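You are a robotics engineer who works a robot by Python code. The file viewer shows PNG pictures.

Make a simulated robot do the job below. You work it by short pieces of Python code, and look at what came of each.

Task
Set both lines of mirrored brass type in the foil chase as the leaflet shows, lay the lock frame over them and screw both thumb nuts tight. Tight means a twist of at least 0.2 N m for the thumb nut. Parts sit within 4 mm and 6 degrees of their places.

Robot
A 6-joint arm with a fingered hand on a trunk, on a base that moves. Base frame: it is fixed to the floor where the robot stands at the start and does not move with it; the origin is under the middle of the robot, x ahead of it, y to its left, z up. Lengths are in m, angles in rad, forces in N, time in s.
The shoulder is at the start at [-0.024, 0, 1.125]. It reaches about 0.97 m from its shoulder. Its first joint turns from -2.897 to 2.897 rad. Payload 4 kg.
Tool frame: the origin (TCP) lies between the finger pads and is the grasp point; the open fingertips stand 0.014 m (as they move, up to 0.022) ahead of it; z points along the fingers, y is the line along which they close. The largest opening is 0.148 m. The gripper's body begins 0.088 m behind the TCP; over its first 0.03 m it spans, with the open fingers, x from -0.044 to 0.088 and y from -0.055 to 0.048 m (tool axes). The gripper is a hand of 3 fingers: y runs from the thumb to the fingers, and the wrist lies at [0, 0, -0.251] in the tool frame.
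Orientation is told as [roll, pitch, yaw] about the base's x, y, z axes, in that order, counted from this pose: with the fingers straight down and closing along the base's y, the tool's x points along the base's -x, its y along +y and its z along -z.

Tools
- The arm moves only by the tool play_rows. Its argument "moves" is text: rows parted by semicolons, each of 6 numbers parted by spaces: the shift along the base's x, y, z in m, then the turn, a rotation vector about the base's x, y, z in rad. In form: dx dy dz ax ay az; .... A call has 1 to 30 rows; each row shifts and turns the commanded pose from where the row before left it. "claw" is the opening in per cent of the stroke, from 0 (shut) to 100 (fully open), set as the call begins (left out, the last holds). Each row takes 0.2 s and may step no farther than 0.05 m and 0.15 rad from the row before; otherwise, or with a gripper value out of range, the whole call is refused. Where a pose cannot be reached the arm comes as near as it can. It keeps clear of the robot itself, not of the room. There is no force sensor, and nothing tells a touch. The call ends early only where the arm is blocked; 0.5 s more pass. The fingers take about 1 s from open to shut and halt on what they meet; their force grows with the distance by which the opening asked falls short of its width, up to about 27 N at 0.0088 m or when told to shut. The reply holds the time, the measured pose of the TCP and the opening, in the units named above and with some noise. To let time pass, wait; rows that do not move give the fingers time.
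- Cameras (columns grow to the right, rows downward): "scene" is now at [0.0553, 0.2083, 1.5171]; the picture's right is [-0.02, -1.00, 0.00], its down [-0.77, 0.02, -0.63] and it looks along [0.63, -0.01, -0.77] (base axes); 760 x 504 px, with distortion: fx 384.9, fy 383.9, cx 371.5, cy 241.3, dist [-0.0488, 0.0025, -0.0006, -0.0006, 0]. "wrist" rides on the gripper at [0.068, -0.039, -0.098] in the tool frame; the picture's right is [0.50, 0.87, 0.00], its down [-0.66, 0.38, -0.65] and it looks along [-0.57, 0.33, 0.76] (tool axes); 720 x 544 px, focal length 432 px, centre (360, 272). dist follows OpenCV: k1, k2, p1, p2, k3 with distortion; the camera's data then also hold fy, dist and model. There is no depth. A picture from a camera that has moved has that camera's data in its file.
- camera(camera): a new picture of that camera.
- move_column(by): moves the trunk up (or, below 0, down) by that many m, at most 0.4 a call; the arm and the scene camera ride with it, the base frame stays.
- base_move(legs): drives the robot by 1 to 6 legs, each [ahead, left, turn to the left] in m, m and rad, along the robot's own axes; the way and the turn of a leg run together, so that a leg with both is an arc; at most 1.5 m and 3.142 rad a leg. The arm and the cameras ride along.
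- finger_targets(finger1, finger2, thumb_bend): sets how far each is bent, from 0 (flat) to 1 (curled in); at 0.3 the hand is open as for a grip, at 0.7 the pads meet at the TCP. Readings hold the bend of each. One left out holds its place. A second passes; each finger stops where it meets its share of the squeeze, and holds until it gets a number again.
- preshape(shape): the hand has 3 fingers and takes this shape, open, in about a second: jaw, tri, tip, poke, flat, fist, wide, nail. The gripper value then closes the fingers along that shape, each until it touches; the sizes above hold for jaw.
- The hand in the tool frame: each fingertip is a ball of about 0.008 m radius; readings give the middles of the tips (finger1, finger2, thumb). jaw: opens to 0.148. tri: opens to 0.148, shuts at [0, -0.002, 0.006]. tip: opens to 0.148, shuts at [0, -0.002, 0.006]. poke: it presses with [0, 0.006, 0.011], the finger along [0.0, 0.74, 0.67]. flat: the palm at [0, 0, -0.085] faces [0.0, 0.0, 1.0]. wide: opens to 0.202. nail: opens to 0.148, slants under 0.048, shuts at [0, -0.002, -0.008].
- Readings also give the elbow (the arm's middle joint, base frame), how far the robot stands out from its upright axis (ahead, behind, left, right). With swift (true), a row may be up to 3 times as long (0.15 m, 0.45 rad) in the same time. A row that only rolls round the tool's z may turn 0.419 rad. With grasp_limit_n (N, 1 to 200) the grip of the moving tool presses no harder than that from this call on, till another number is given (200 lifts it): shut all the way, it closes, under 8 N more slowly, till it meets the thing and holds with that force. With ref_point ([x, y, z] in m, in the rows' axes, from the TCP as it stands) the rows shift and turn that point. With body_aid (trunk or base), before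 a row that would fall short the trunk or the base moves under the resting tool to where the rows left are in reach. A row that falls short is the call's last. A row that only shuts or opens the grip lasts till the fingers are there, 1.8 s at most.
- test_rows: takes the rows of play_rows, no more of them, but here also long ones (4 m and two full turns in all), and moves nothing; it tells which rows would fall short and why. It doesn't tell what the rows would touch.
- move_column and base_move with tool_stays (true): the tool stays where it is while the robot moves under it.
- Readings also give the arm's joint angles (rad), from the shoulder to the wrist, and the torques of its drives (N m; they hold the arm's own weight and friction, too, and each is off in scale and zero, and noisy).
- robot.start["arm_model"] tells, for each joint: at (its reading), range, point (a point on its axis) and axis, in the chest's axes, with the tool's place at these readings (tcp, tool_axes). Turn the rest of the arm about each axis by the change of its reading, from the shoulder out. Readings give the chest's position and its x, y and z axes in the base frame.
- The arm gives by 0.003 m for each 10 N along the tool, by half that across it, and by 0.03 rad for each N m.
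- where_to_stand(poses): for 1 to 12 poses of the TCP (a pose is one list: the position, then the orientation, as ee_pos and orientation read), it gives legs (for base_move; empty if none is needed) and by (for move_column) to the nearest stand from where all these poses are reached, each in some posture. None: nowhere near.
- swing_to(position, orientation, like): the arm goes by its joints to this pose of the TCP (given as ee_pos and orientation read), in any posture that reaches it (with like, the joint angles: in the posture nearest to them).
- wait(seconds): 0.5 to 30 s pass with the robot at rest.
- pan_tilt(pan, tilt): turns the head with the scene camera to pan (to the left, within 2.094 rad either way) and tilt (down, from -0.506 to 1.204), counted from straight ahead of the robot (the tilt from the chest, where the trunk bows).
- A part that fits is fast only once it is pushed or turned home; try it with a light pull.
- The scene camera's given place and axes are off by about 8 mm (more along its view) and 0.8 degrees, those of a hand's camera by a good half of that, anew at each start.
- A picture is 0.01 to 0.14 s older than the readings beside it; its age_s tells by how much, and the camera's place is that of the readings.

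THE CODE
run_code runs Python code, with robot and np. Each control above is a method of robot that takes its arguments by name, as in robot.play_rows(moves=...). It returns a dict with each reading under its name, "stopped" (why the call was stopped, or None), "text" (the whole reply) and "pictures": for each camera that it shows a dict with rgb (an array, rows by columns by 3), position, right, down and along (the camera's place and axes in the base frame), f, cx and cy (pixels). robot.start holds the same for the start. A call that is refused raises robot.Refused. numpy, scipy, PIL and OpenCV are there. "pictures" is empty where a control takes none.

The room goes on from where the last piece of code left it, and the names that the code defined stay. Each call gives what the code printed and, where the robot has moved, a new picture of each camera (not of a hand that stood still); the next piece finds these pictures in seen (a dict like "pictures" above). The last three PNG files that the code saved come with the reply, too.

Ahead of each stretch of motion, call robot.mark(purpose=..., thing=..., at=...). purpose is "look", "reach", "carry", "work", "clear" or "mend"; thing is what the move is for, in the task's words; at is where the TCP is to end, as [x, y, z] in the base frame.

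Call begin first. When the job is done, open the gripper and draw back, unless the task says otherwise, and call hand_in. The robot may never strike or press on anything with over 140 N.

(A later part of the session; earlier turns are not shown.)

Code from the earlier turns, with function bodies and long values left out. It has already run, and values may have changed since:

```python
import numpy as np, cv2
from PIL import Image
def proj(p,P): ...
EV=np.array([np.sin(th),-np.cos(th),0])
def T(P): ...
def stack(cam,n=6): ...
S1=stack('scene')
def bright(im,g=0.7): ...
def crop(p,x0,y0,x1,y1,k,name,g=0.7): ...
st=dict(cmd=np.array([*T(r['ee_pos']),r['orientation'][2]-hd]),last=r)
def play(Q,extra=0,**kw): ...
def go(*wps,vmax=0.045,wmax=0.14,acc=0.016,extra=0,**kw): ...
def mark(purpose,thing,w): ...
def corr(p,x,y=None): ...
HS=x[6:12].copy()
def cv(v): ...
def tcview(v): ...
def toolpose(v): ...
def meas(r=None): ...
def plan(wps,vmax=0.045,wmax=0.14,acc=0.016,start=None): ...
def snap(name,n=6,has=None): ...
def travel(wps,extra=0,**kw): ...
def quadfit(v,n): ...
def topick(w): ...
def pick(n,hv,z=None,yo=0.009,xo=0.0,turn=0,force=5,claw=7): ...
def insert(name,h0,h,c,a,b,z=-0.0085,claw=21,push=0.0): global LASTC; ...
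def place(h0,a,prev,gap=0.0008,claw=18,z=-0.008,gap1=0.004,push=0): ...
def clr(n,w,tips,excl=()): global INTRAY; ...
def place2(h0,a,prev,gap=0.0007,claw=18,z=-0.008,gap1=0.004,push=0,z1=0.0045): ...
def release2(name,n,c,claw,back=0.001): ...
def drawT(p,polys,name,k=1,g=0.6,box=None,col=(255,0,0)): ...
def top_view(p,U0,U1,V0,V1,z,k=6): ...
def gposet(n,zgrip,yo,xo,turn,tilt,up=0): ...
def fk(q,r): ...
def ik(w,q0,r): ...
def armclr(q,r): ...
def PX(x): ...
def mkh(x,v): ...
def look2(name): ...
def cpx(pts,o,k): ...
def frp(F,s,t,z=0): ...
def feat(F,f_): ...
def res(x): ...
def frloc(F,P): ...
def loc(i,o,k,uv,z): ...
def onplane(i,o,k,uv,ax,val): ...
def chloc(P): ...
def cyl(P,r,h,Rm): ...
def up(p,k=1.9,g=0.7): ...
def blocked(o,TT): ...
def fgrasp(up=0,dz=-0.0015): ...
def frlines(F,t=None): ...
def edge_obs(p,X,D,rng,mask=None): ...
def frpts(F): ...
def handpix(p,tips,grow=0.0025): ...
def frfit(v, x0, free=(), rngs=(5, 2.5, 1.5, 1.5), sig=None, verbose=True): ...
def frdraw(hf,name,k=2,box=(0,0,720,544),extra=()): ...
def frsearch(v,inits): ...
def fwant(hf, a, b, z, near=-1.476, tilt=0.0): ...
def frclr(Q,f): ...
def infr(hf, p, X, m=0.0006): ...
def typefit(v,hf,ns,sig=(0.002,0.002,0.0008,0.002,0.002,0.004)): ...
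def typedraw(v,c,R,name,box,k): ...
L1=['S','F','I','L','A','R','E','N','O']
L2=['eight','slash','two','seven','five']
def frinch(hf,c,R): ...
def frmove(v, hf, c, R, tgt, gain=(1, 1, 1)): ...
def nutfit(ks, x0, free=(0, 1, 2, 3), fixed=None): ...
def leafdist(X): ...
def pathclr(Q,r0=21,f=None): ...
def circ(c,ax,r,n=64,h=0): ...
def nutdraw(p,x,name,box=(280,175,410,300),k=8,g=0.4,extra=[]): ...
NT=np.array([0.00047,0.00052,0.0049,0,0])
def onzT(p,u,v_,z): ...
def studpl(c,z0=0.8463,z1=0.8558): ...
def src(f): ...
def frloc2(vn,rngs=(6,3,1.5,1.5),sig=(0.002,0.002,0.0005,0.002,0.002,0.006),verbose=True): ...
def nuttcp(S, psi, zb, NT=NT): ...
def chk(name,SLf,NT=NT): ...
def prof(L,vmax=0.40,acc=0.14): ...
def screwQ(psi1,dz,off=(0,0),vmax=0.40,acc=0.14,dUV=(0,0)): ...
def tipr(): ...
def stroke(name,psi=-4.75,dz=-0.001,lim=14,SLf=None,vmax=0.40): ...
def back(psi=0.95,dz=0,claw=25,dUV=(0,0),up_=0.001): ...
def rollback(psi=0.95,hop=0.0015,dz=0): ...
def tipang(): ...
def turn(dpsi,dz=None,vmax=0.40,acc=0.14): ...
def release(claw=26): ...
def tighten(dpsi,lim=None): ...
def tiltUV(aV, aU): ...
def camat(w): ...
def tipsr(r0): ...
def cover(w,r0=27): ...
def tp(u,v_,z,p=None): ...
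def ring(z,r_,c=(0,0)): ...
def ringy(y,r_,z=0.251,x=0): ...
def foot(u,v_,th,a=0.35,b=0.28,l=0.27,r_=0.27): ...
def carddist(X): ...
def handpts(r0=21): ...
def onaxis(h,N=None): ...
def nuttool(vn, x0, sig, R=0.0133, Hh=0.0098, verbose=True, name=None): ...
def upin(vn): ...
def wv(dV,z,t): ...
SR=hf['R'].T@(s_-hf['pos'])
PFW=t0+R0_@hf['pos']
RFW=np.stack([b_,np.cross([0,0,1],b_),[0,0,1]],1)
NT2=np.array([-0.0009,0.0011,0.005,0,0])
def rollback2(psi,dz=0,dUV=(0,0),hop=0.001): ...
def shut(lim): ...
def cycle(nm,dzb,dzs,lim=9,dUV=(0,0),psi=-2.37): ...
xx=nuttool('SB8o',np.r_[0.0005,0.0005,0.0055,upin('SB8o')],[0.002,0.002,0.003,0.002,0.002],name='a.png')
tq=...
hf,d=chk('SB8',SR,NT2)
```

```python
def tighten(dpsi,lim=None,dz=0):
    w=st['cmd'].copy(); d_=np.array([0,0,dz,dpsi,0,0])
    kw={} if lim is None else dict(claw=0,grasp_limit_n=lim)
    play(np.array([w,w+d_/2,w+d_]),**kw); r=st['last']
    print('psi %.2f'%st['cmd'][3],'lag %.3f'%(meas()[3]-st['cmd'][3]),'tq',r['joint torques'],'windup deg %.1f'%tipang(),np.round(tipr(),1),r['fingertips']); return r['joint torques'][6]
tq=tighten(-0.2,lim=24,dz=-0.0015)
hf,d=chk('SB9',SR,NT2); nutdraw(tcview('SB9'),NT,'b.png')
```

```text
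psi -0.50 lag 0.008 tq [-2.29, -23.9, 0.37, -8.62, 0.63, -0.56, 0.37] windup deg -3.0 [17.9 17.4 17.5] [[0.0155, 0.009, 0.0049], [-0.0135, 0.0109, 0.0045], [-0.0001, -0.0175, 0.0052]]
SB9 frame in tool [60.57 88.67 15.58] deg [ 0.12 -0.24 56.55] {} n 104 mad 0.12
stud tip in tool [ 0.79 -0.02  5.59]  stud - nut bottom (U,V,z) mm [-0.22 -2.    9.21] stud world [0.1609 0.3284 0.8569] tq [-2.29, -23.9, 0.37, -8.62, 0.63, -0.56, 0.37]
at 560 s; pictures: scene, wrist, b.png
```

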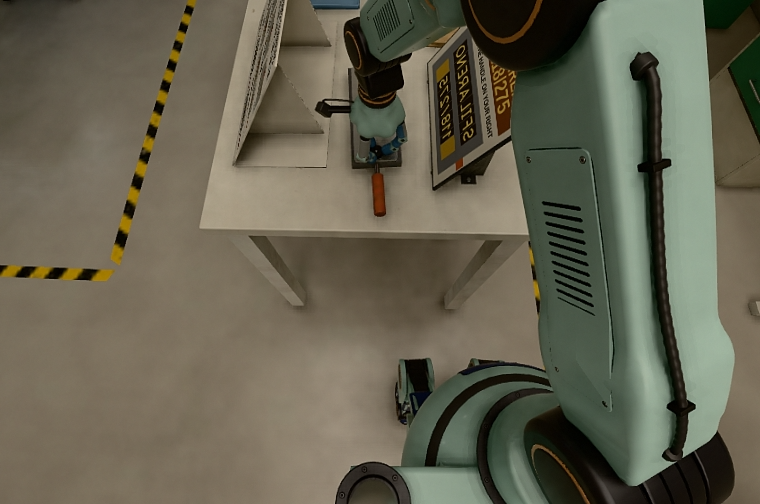

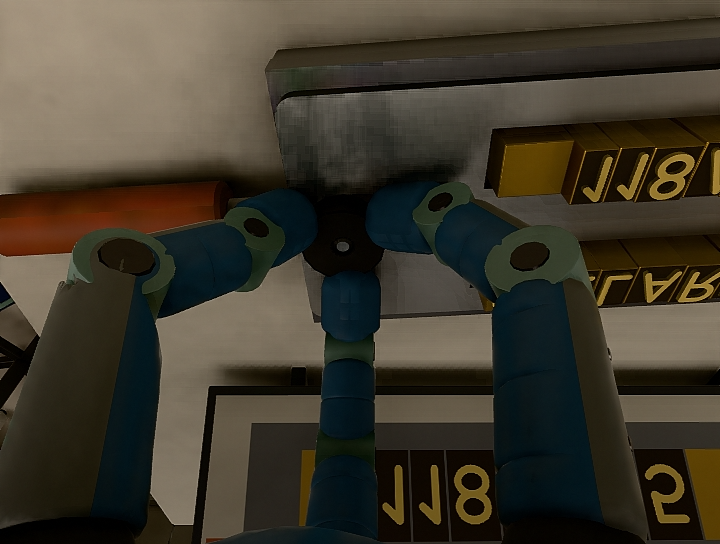

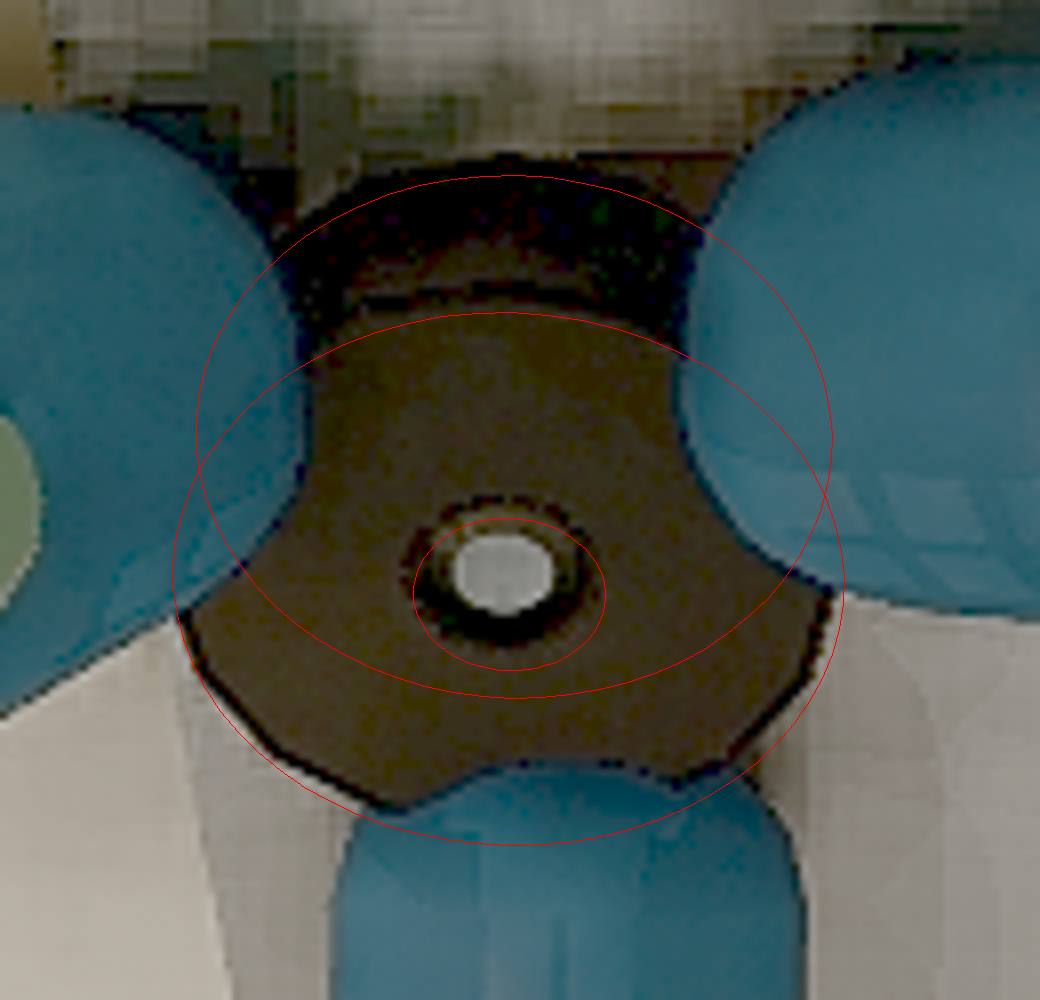

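```python
tq=tighten(-0.25,dz=-0.0008)
hf,d=chk('SB10',SR,NT2); nutdraw(tcview('SB10'),NT,'b.png')
```

```text
psi -0.75 lag 0.007 tq [-1.87, -23.16, 0.37, -8.16, 0.69, -0.78, 0.5] windup deg -4.2 [17.9 15.9 17.5] [[0.0155, 0.009, 0.0049], [-0.0116, 0.0109, 0.0052], [-0.0001, -0.0175, 0.0052]]
SB10 frame in tool [81.08 71.05 15.37] deg [ 0.06 -0.17 42.24] {} n 106 mad 0.12
stud tip in tool [ 1.22 -0.12  5.53]  stud - nut bottom (U,V,z) mm [ 0.51 -2.38  9.27] stud world [0.161  0.3284 0.8567] tq [-1.87, -23.16, 0.37, -8.16, 0.69, -0.78, 0.5]
at 561 s; pictures: scene, wrist, b.png
```

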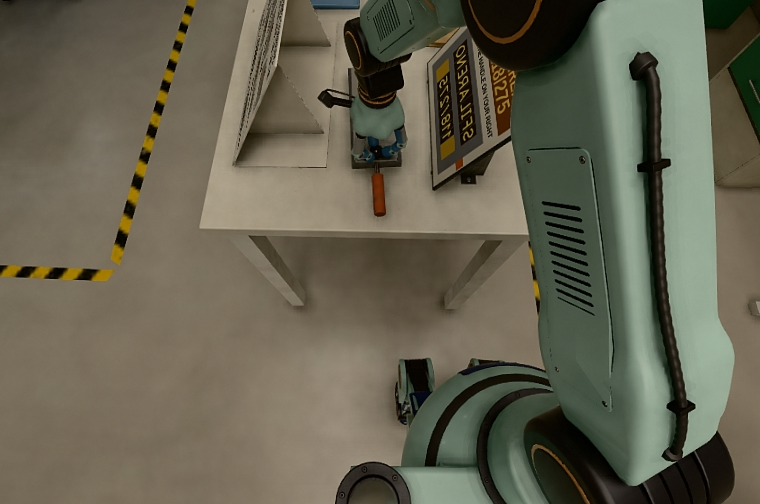

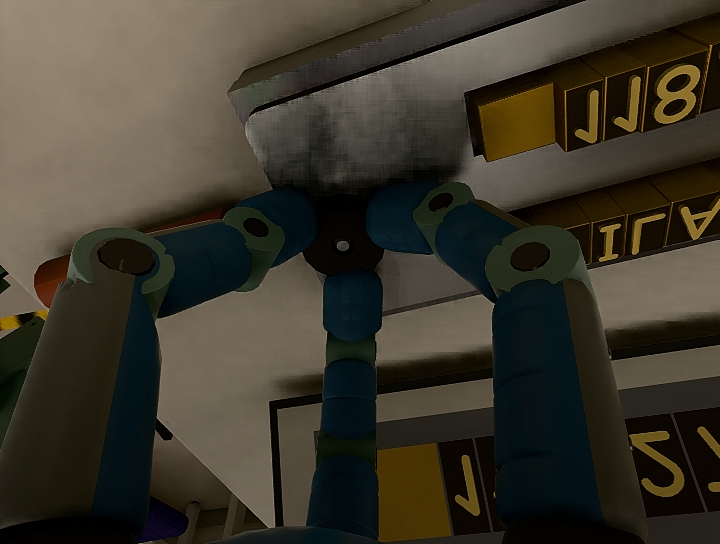

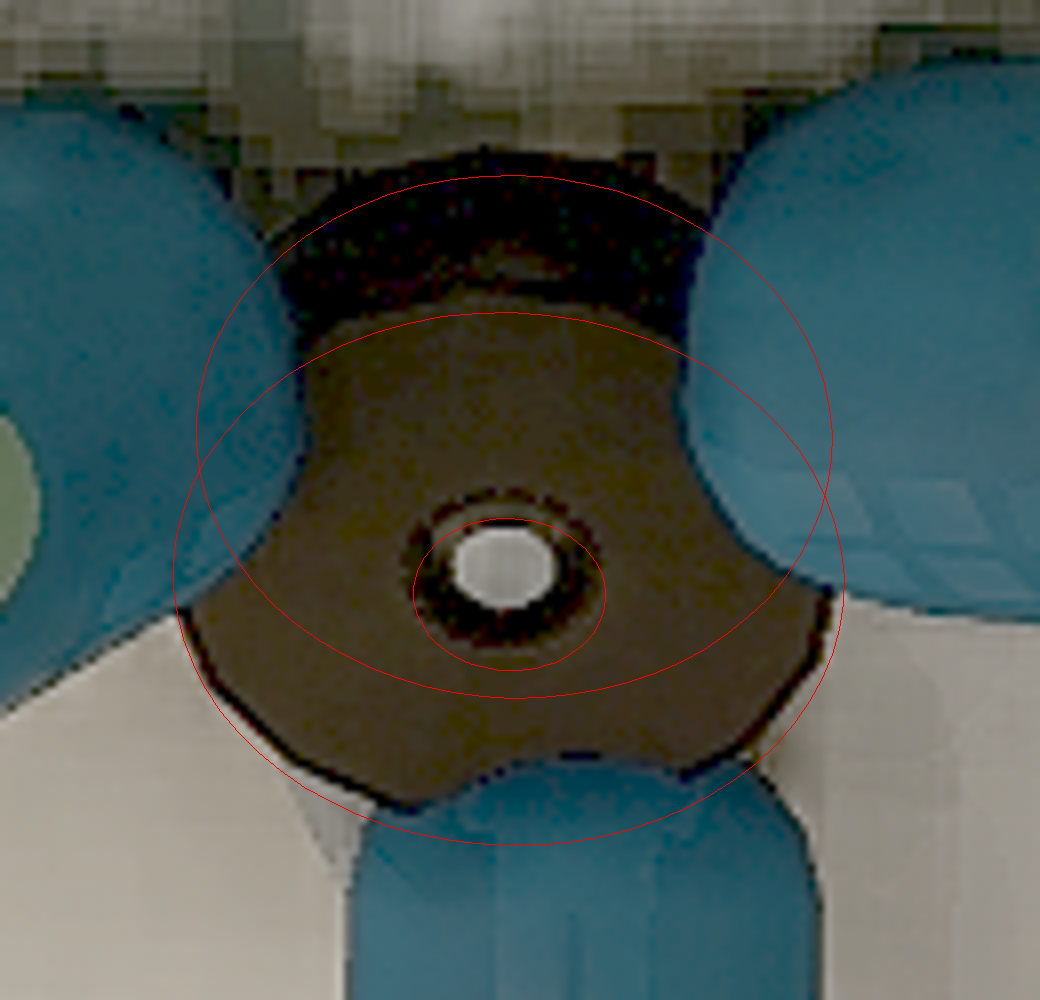

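```python
c0=st['cmd'].copy(); wl=c0+[-0.008,0.002,0.05,0,0,0]
mark('clear','second thumb nut',wl)
release()
p=snap('SB11',has=[]); nutdraw(tcview('SB11'),NT,'b.png'); print(st['last']['joint torques'])
go(c0+[0,0,0.02,0,0,0],wl,acc=0.012)
p=snap('SB12',has=[]); up(p,2,0.55).save('a.png')
```

```text
open [27.  28.1 26.9] 562.1
[-0.55, -19.46, 0.57, -5.76, -0.25, 0.12, 0.16]
t 563.3 at [ 0.1531  0.3293  0.9103 -0.7492] err mm [-0.6 -1.9  1.1] mrad [ 1.  4. -2.] w 0.0394 q7 1.248 tips [[22.9, 14.1, 6.3], [-24.1, 14.5, 7.0], [-0.5, -26.9, 6.5]]
at 563 s; pictures: scene, wrist, b.png, a.png
```

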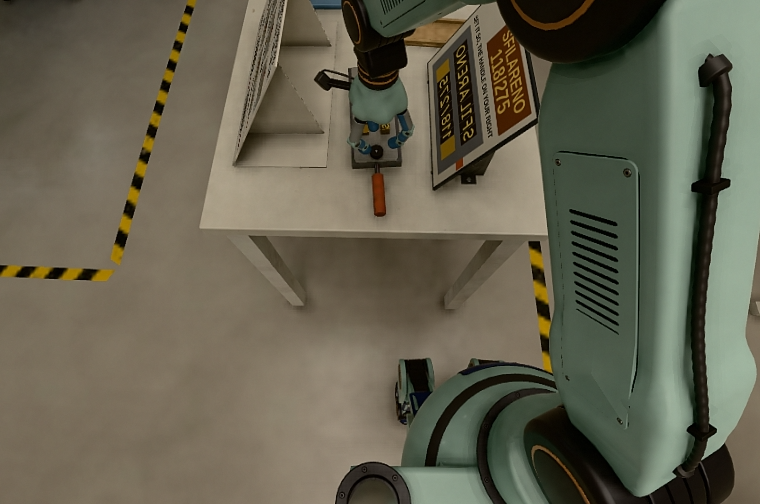

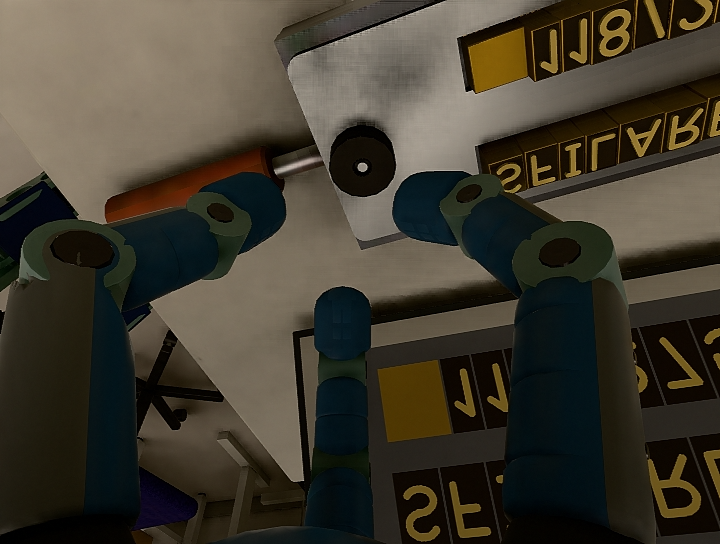

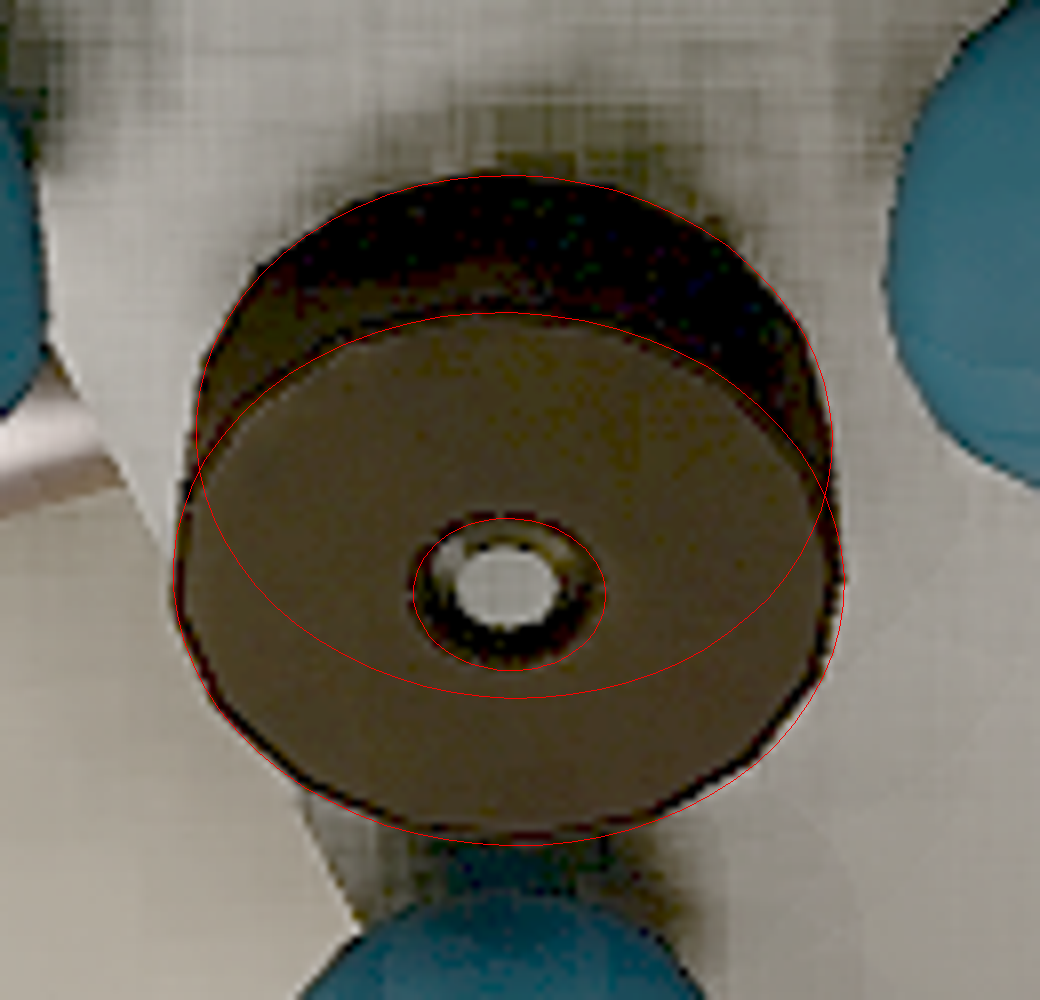

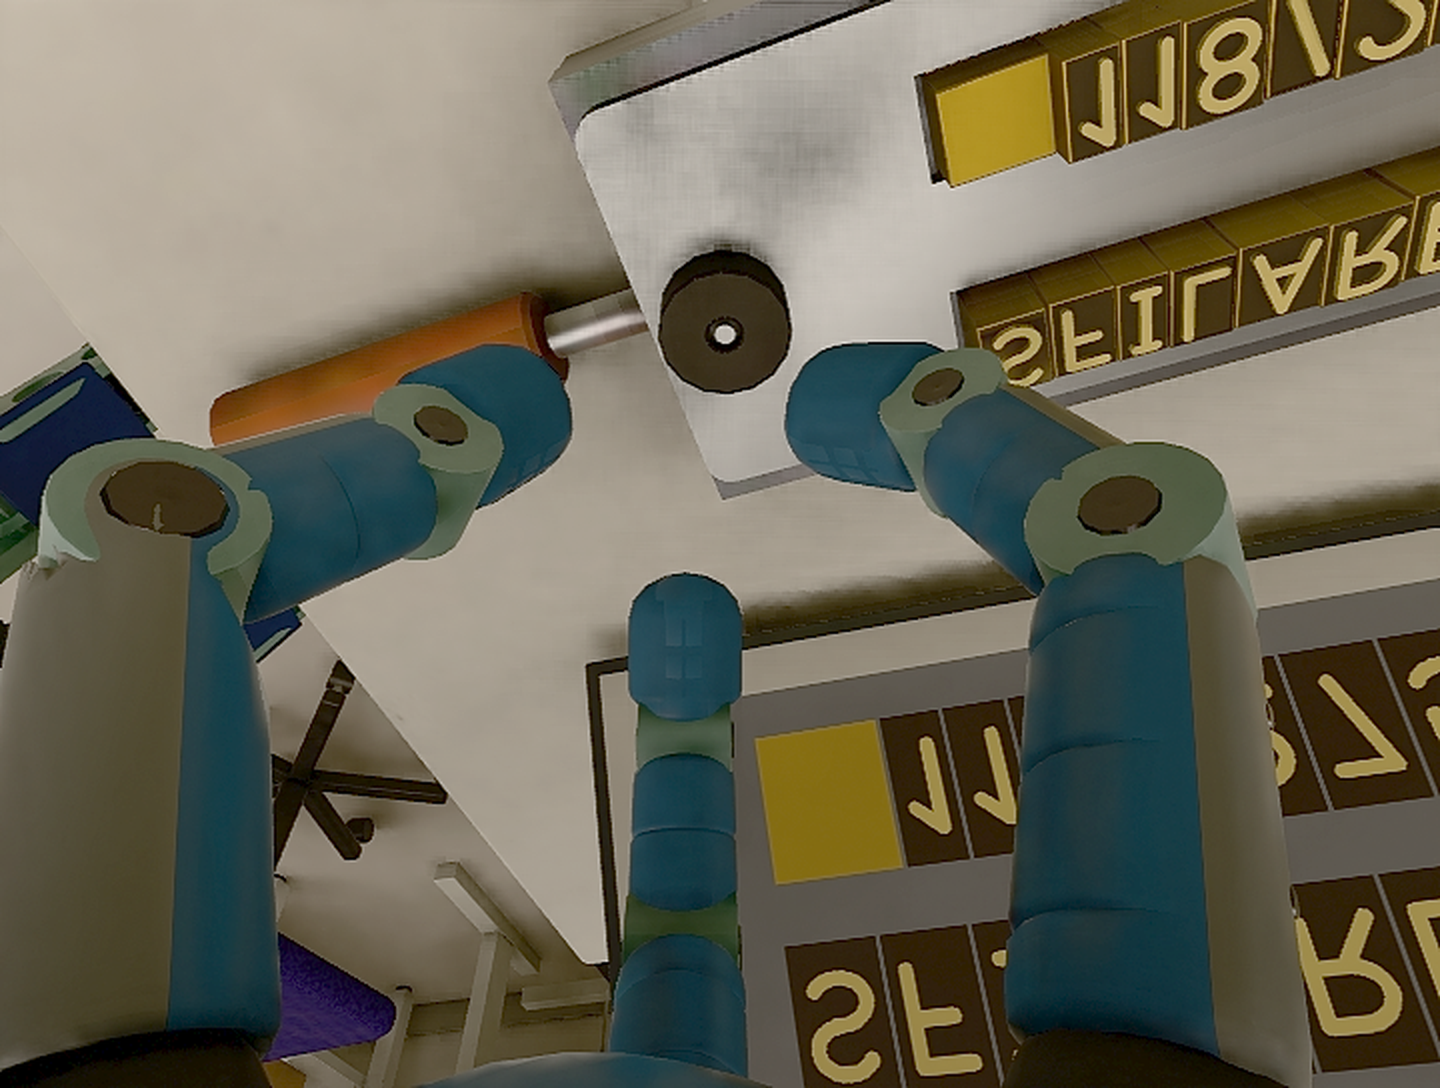

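```python
wps=[(0.105,0.335,0.965,-0.4),(0.035,0.355,1.04,0.2),(-0.005,0.39,1.09,0.75)]
Q=plan(wps,acc=0.012); print(min(pathclr(Q,82)),min(pathclr(Q,82,f=carddist)))
assert min(pathclr(Q,82))[0]>30 and min(pathclr(Q,82,f=carddist))[0]>30
mark('clear','second thumb nut',wps[-1])
travel(wps,claw=100)
p=snap('END',has=[]); up(p,2,0.55).save('a.png')
S8=corr(stack('scene',6),HS); crop(S8,335,50,415,225,8,'b.png',0.55); up(S8,2,0.6).save('c.png')
```

```text
(33.8, 28) (53.6, 7)
rows 15 wmax 0.14
t 566.8 at [-0.0057  0.389   1.091   0.7518] err mm [-0.7 -1.   1. ] mrad [2. 5. 2.] w 0.148 q7 -0.202 tips [[70.9, 41.3, 6.8], [-71.2, 40.9, 5.9], [0.3, -82.0, 5.6]]
at 567 s; pictures: scene, wrist, a.png, b.png, c.png
```

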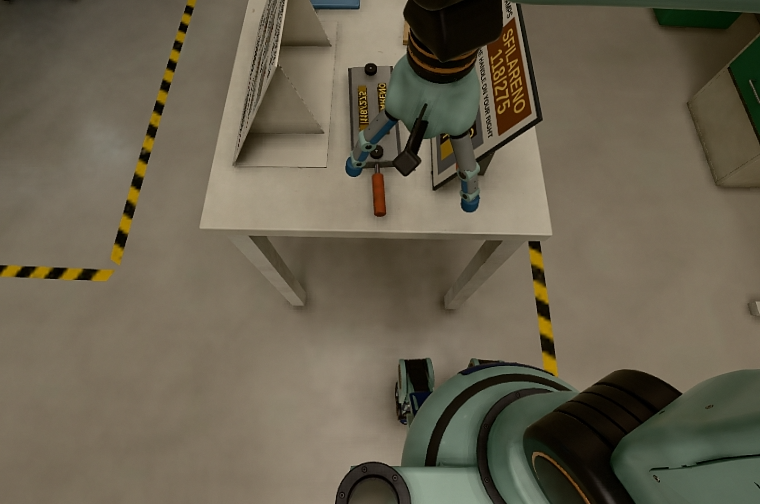

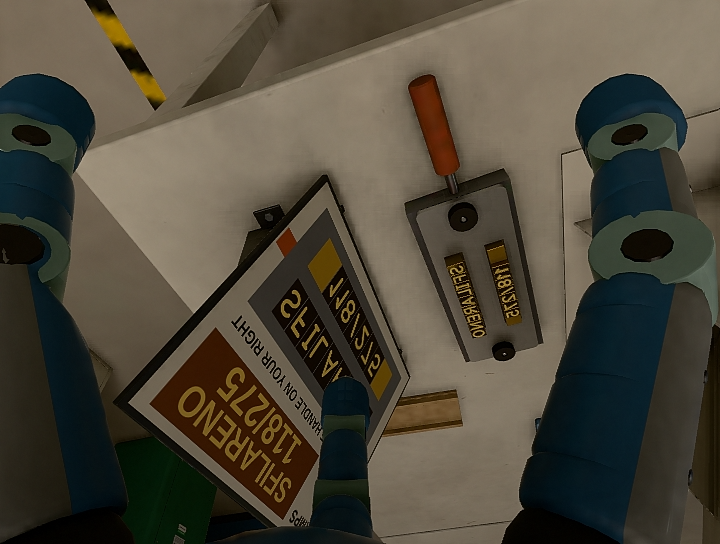

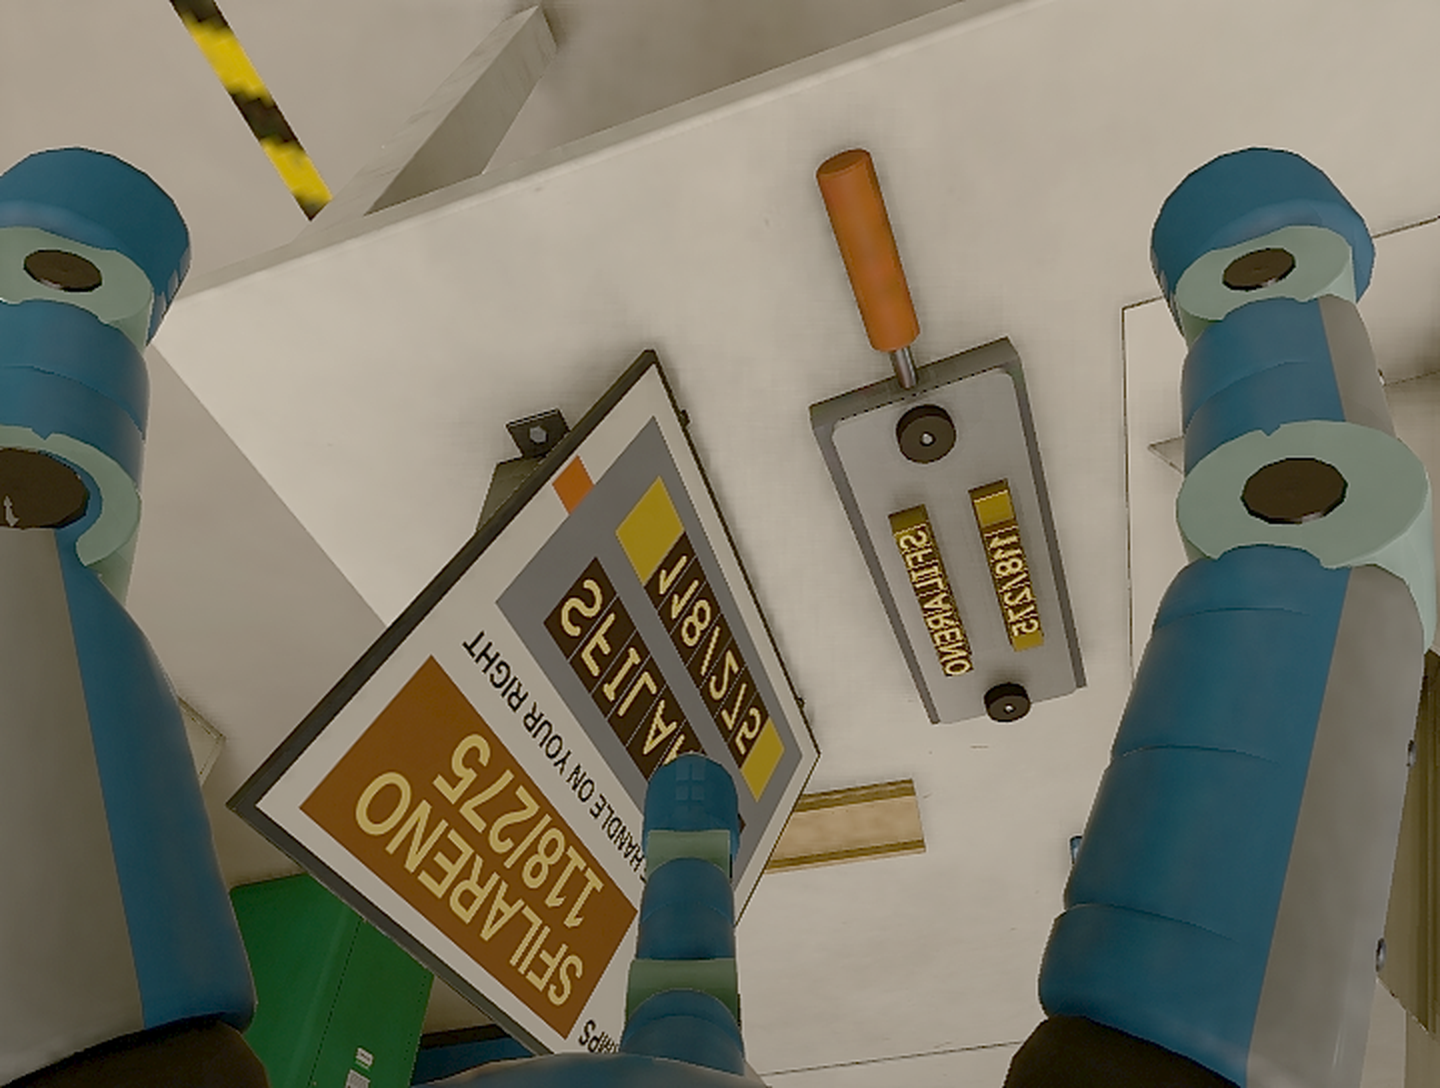

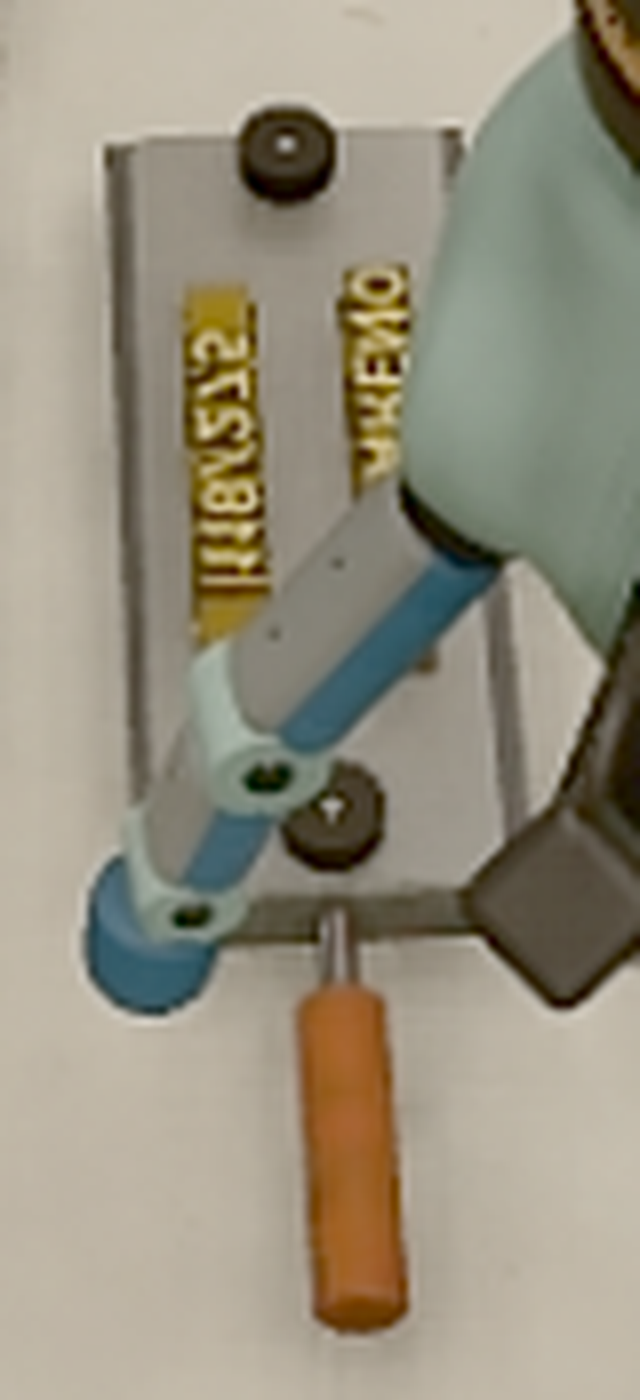

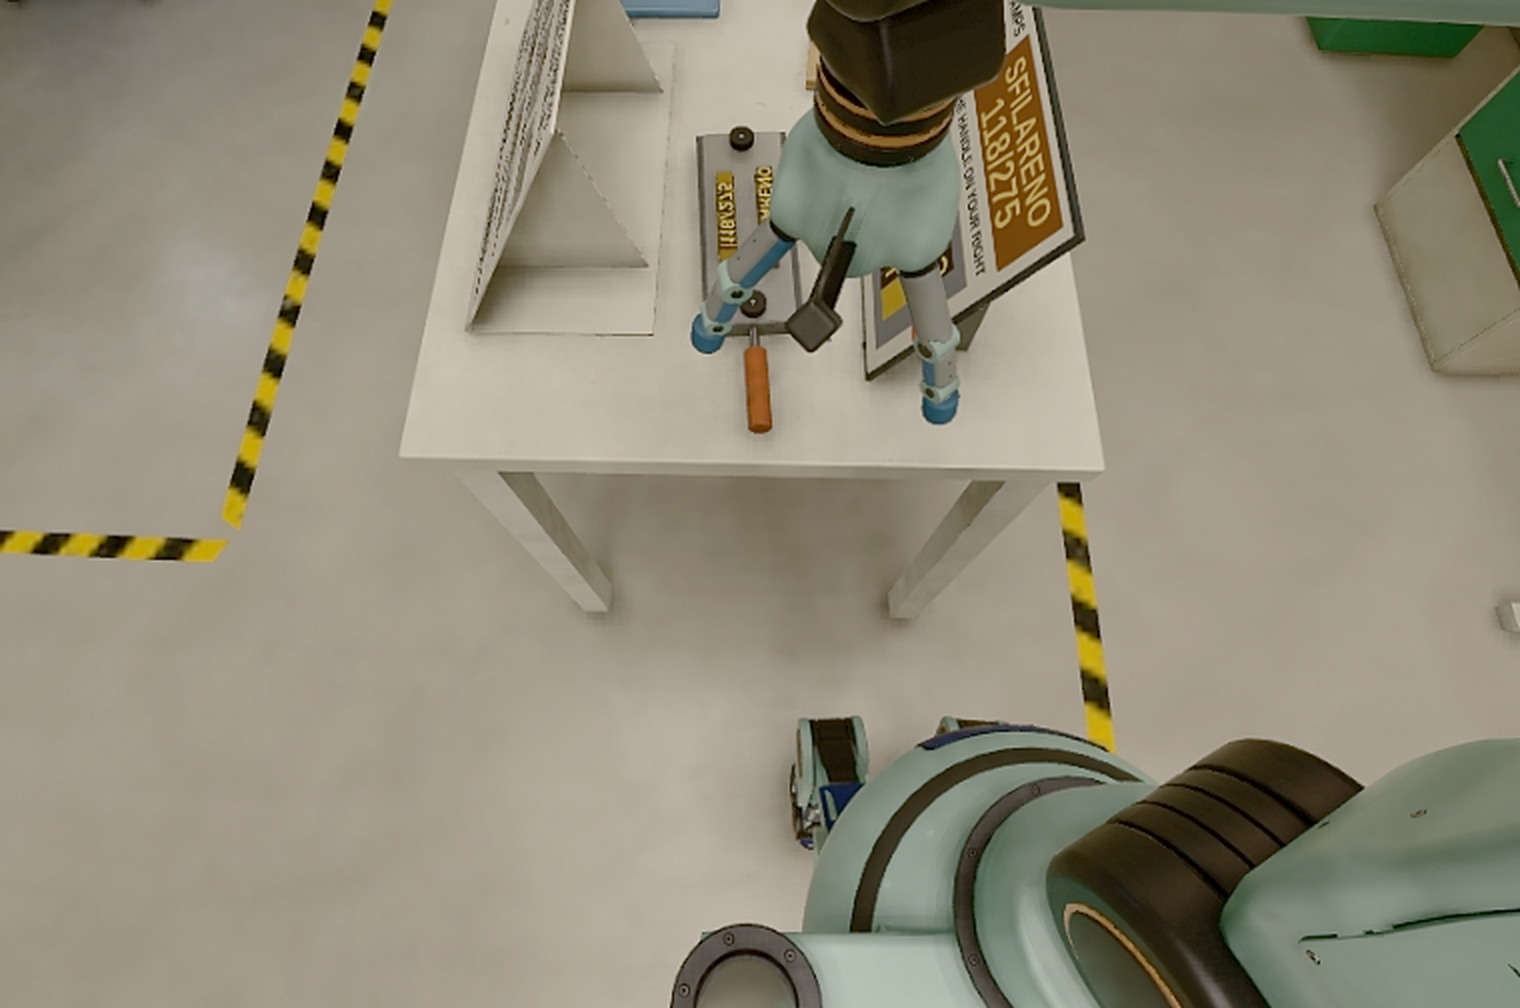

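```python
def rect(vn,z,k=6,L=0.135,W=0.05):
    v=cv(vn); s_,t_=np.meshgrid(np.arange(L,-L,-0.001/k),np.arange(W,-W,-0.001/k))
    up_=np.cross([0,0,1],RFW[:,0]); up_*=np.sign(up_@EV)
    X=PFW*[1,1,0]+[0,0,z]+s_[...,None]*RFW[:,0]+t_[...,None]*up_; uv=proj(v,X.reshape(-1,3)).reshape(*s_.shape,2).astype(np.float32)
    return cv2.remap(bright(v['rgb'],0.55).astype(np.uint8),uv[...,0],uv[...,1],cv2.INTER_CUBIC)
Image.fromarray(np.vstack([rect('END',0.8595),rect('SB12',0.8595)])).save('a.png')
crop(S1,380,72,515,160,10,'b.png',0.6)
hf=frloc2('END'); t0,R0_=toolpose('END'); print('frame',T(t0+R0_@hf['pos']))
try:
    c,R=typefit('END',hf,L1+L2); frinch(hf,c,R)
except Exception as e: print(e)
```

```text
END frame in tool [-135.91  246.68  244.49] deg [ -0.13  -0.38 127.92] {} n 326 mad 0.11
frame [0.2673 0.3185 0.847 ]
corr [ 2.54  2.6  -0.65  0.52  3.95 -2.05] | S -0.0 0.2 (0.55), F -0.0 0.0 (0.49), I -0.0 0.1 (0.60), L 0.0 -0.1 (0.49), A -0.0 -0.2 (0.55), R -0.1 0.1 (0.57), E -0.1 0.3 (0.51), N -0.2 -0.0 (0.56), O -0.0 -0.1 (0.69), eight -0.2 -0.1 (0.53), slash -0.1 -0.3 (0.63), two 0.2 0.2 (0.53), seven 0.0 0.1 (0.64), five 0.1 0.1 (0.56)
frame underside in chase (a,b,z) mm [-0.84 -4.43  1.3 ] deg [-0.03 -0.22 -0.16]
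at 567 s; pictures: a.png, b.png
```

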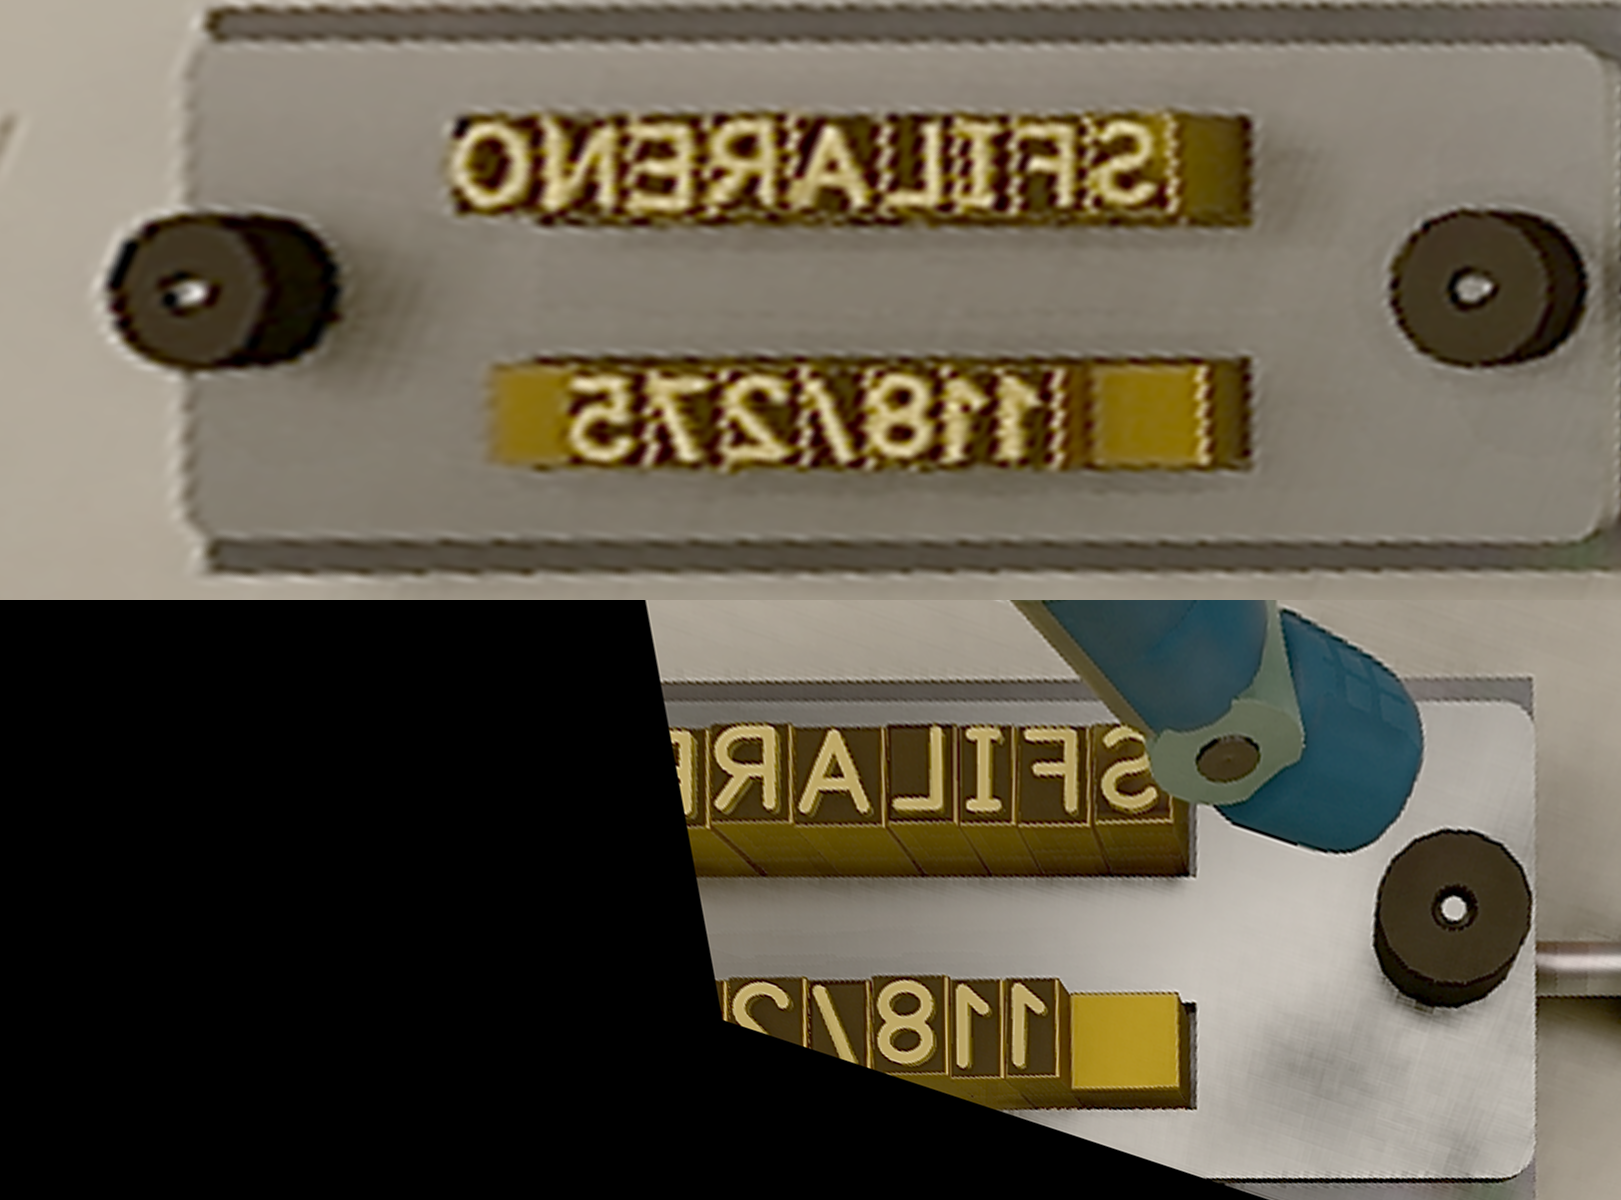

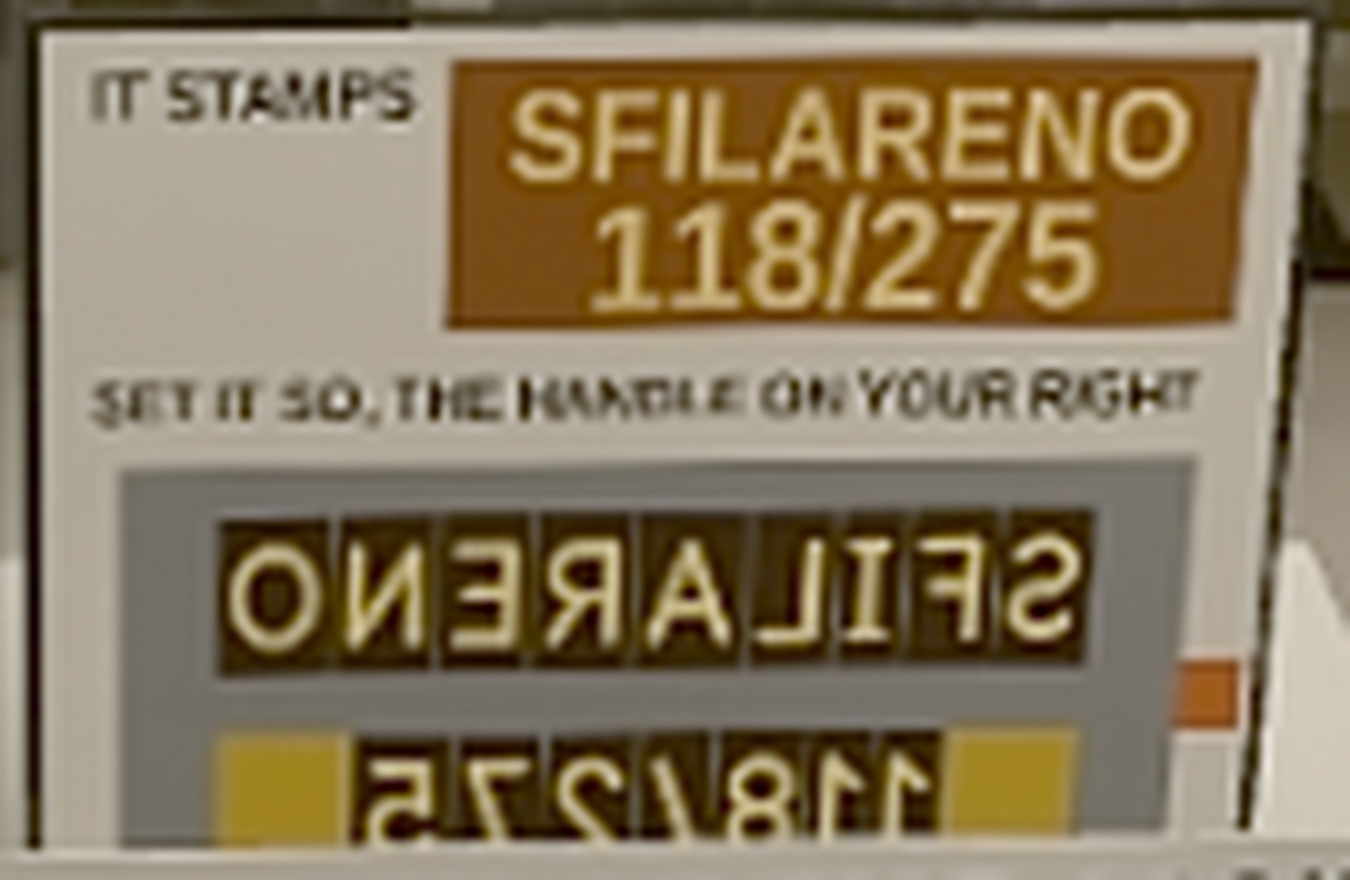

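Request:
hand_in()

```text
Handed in.
```

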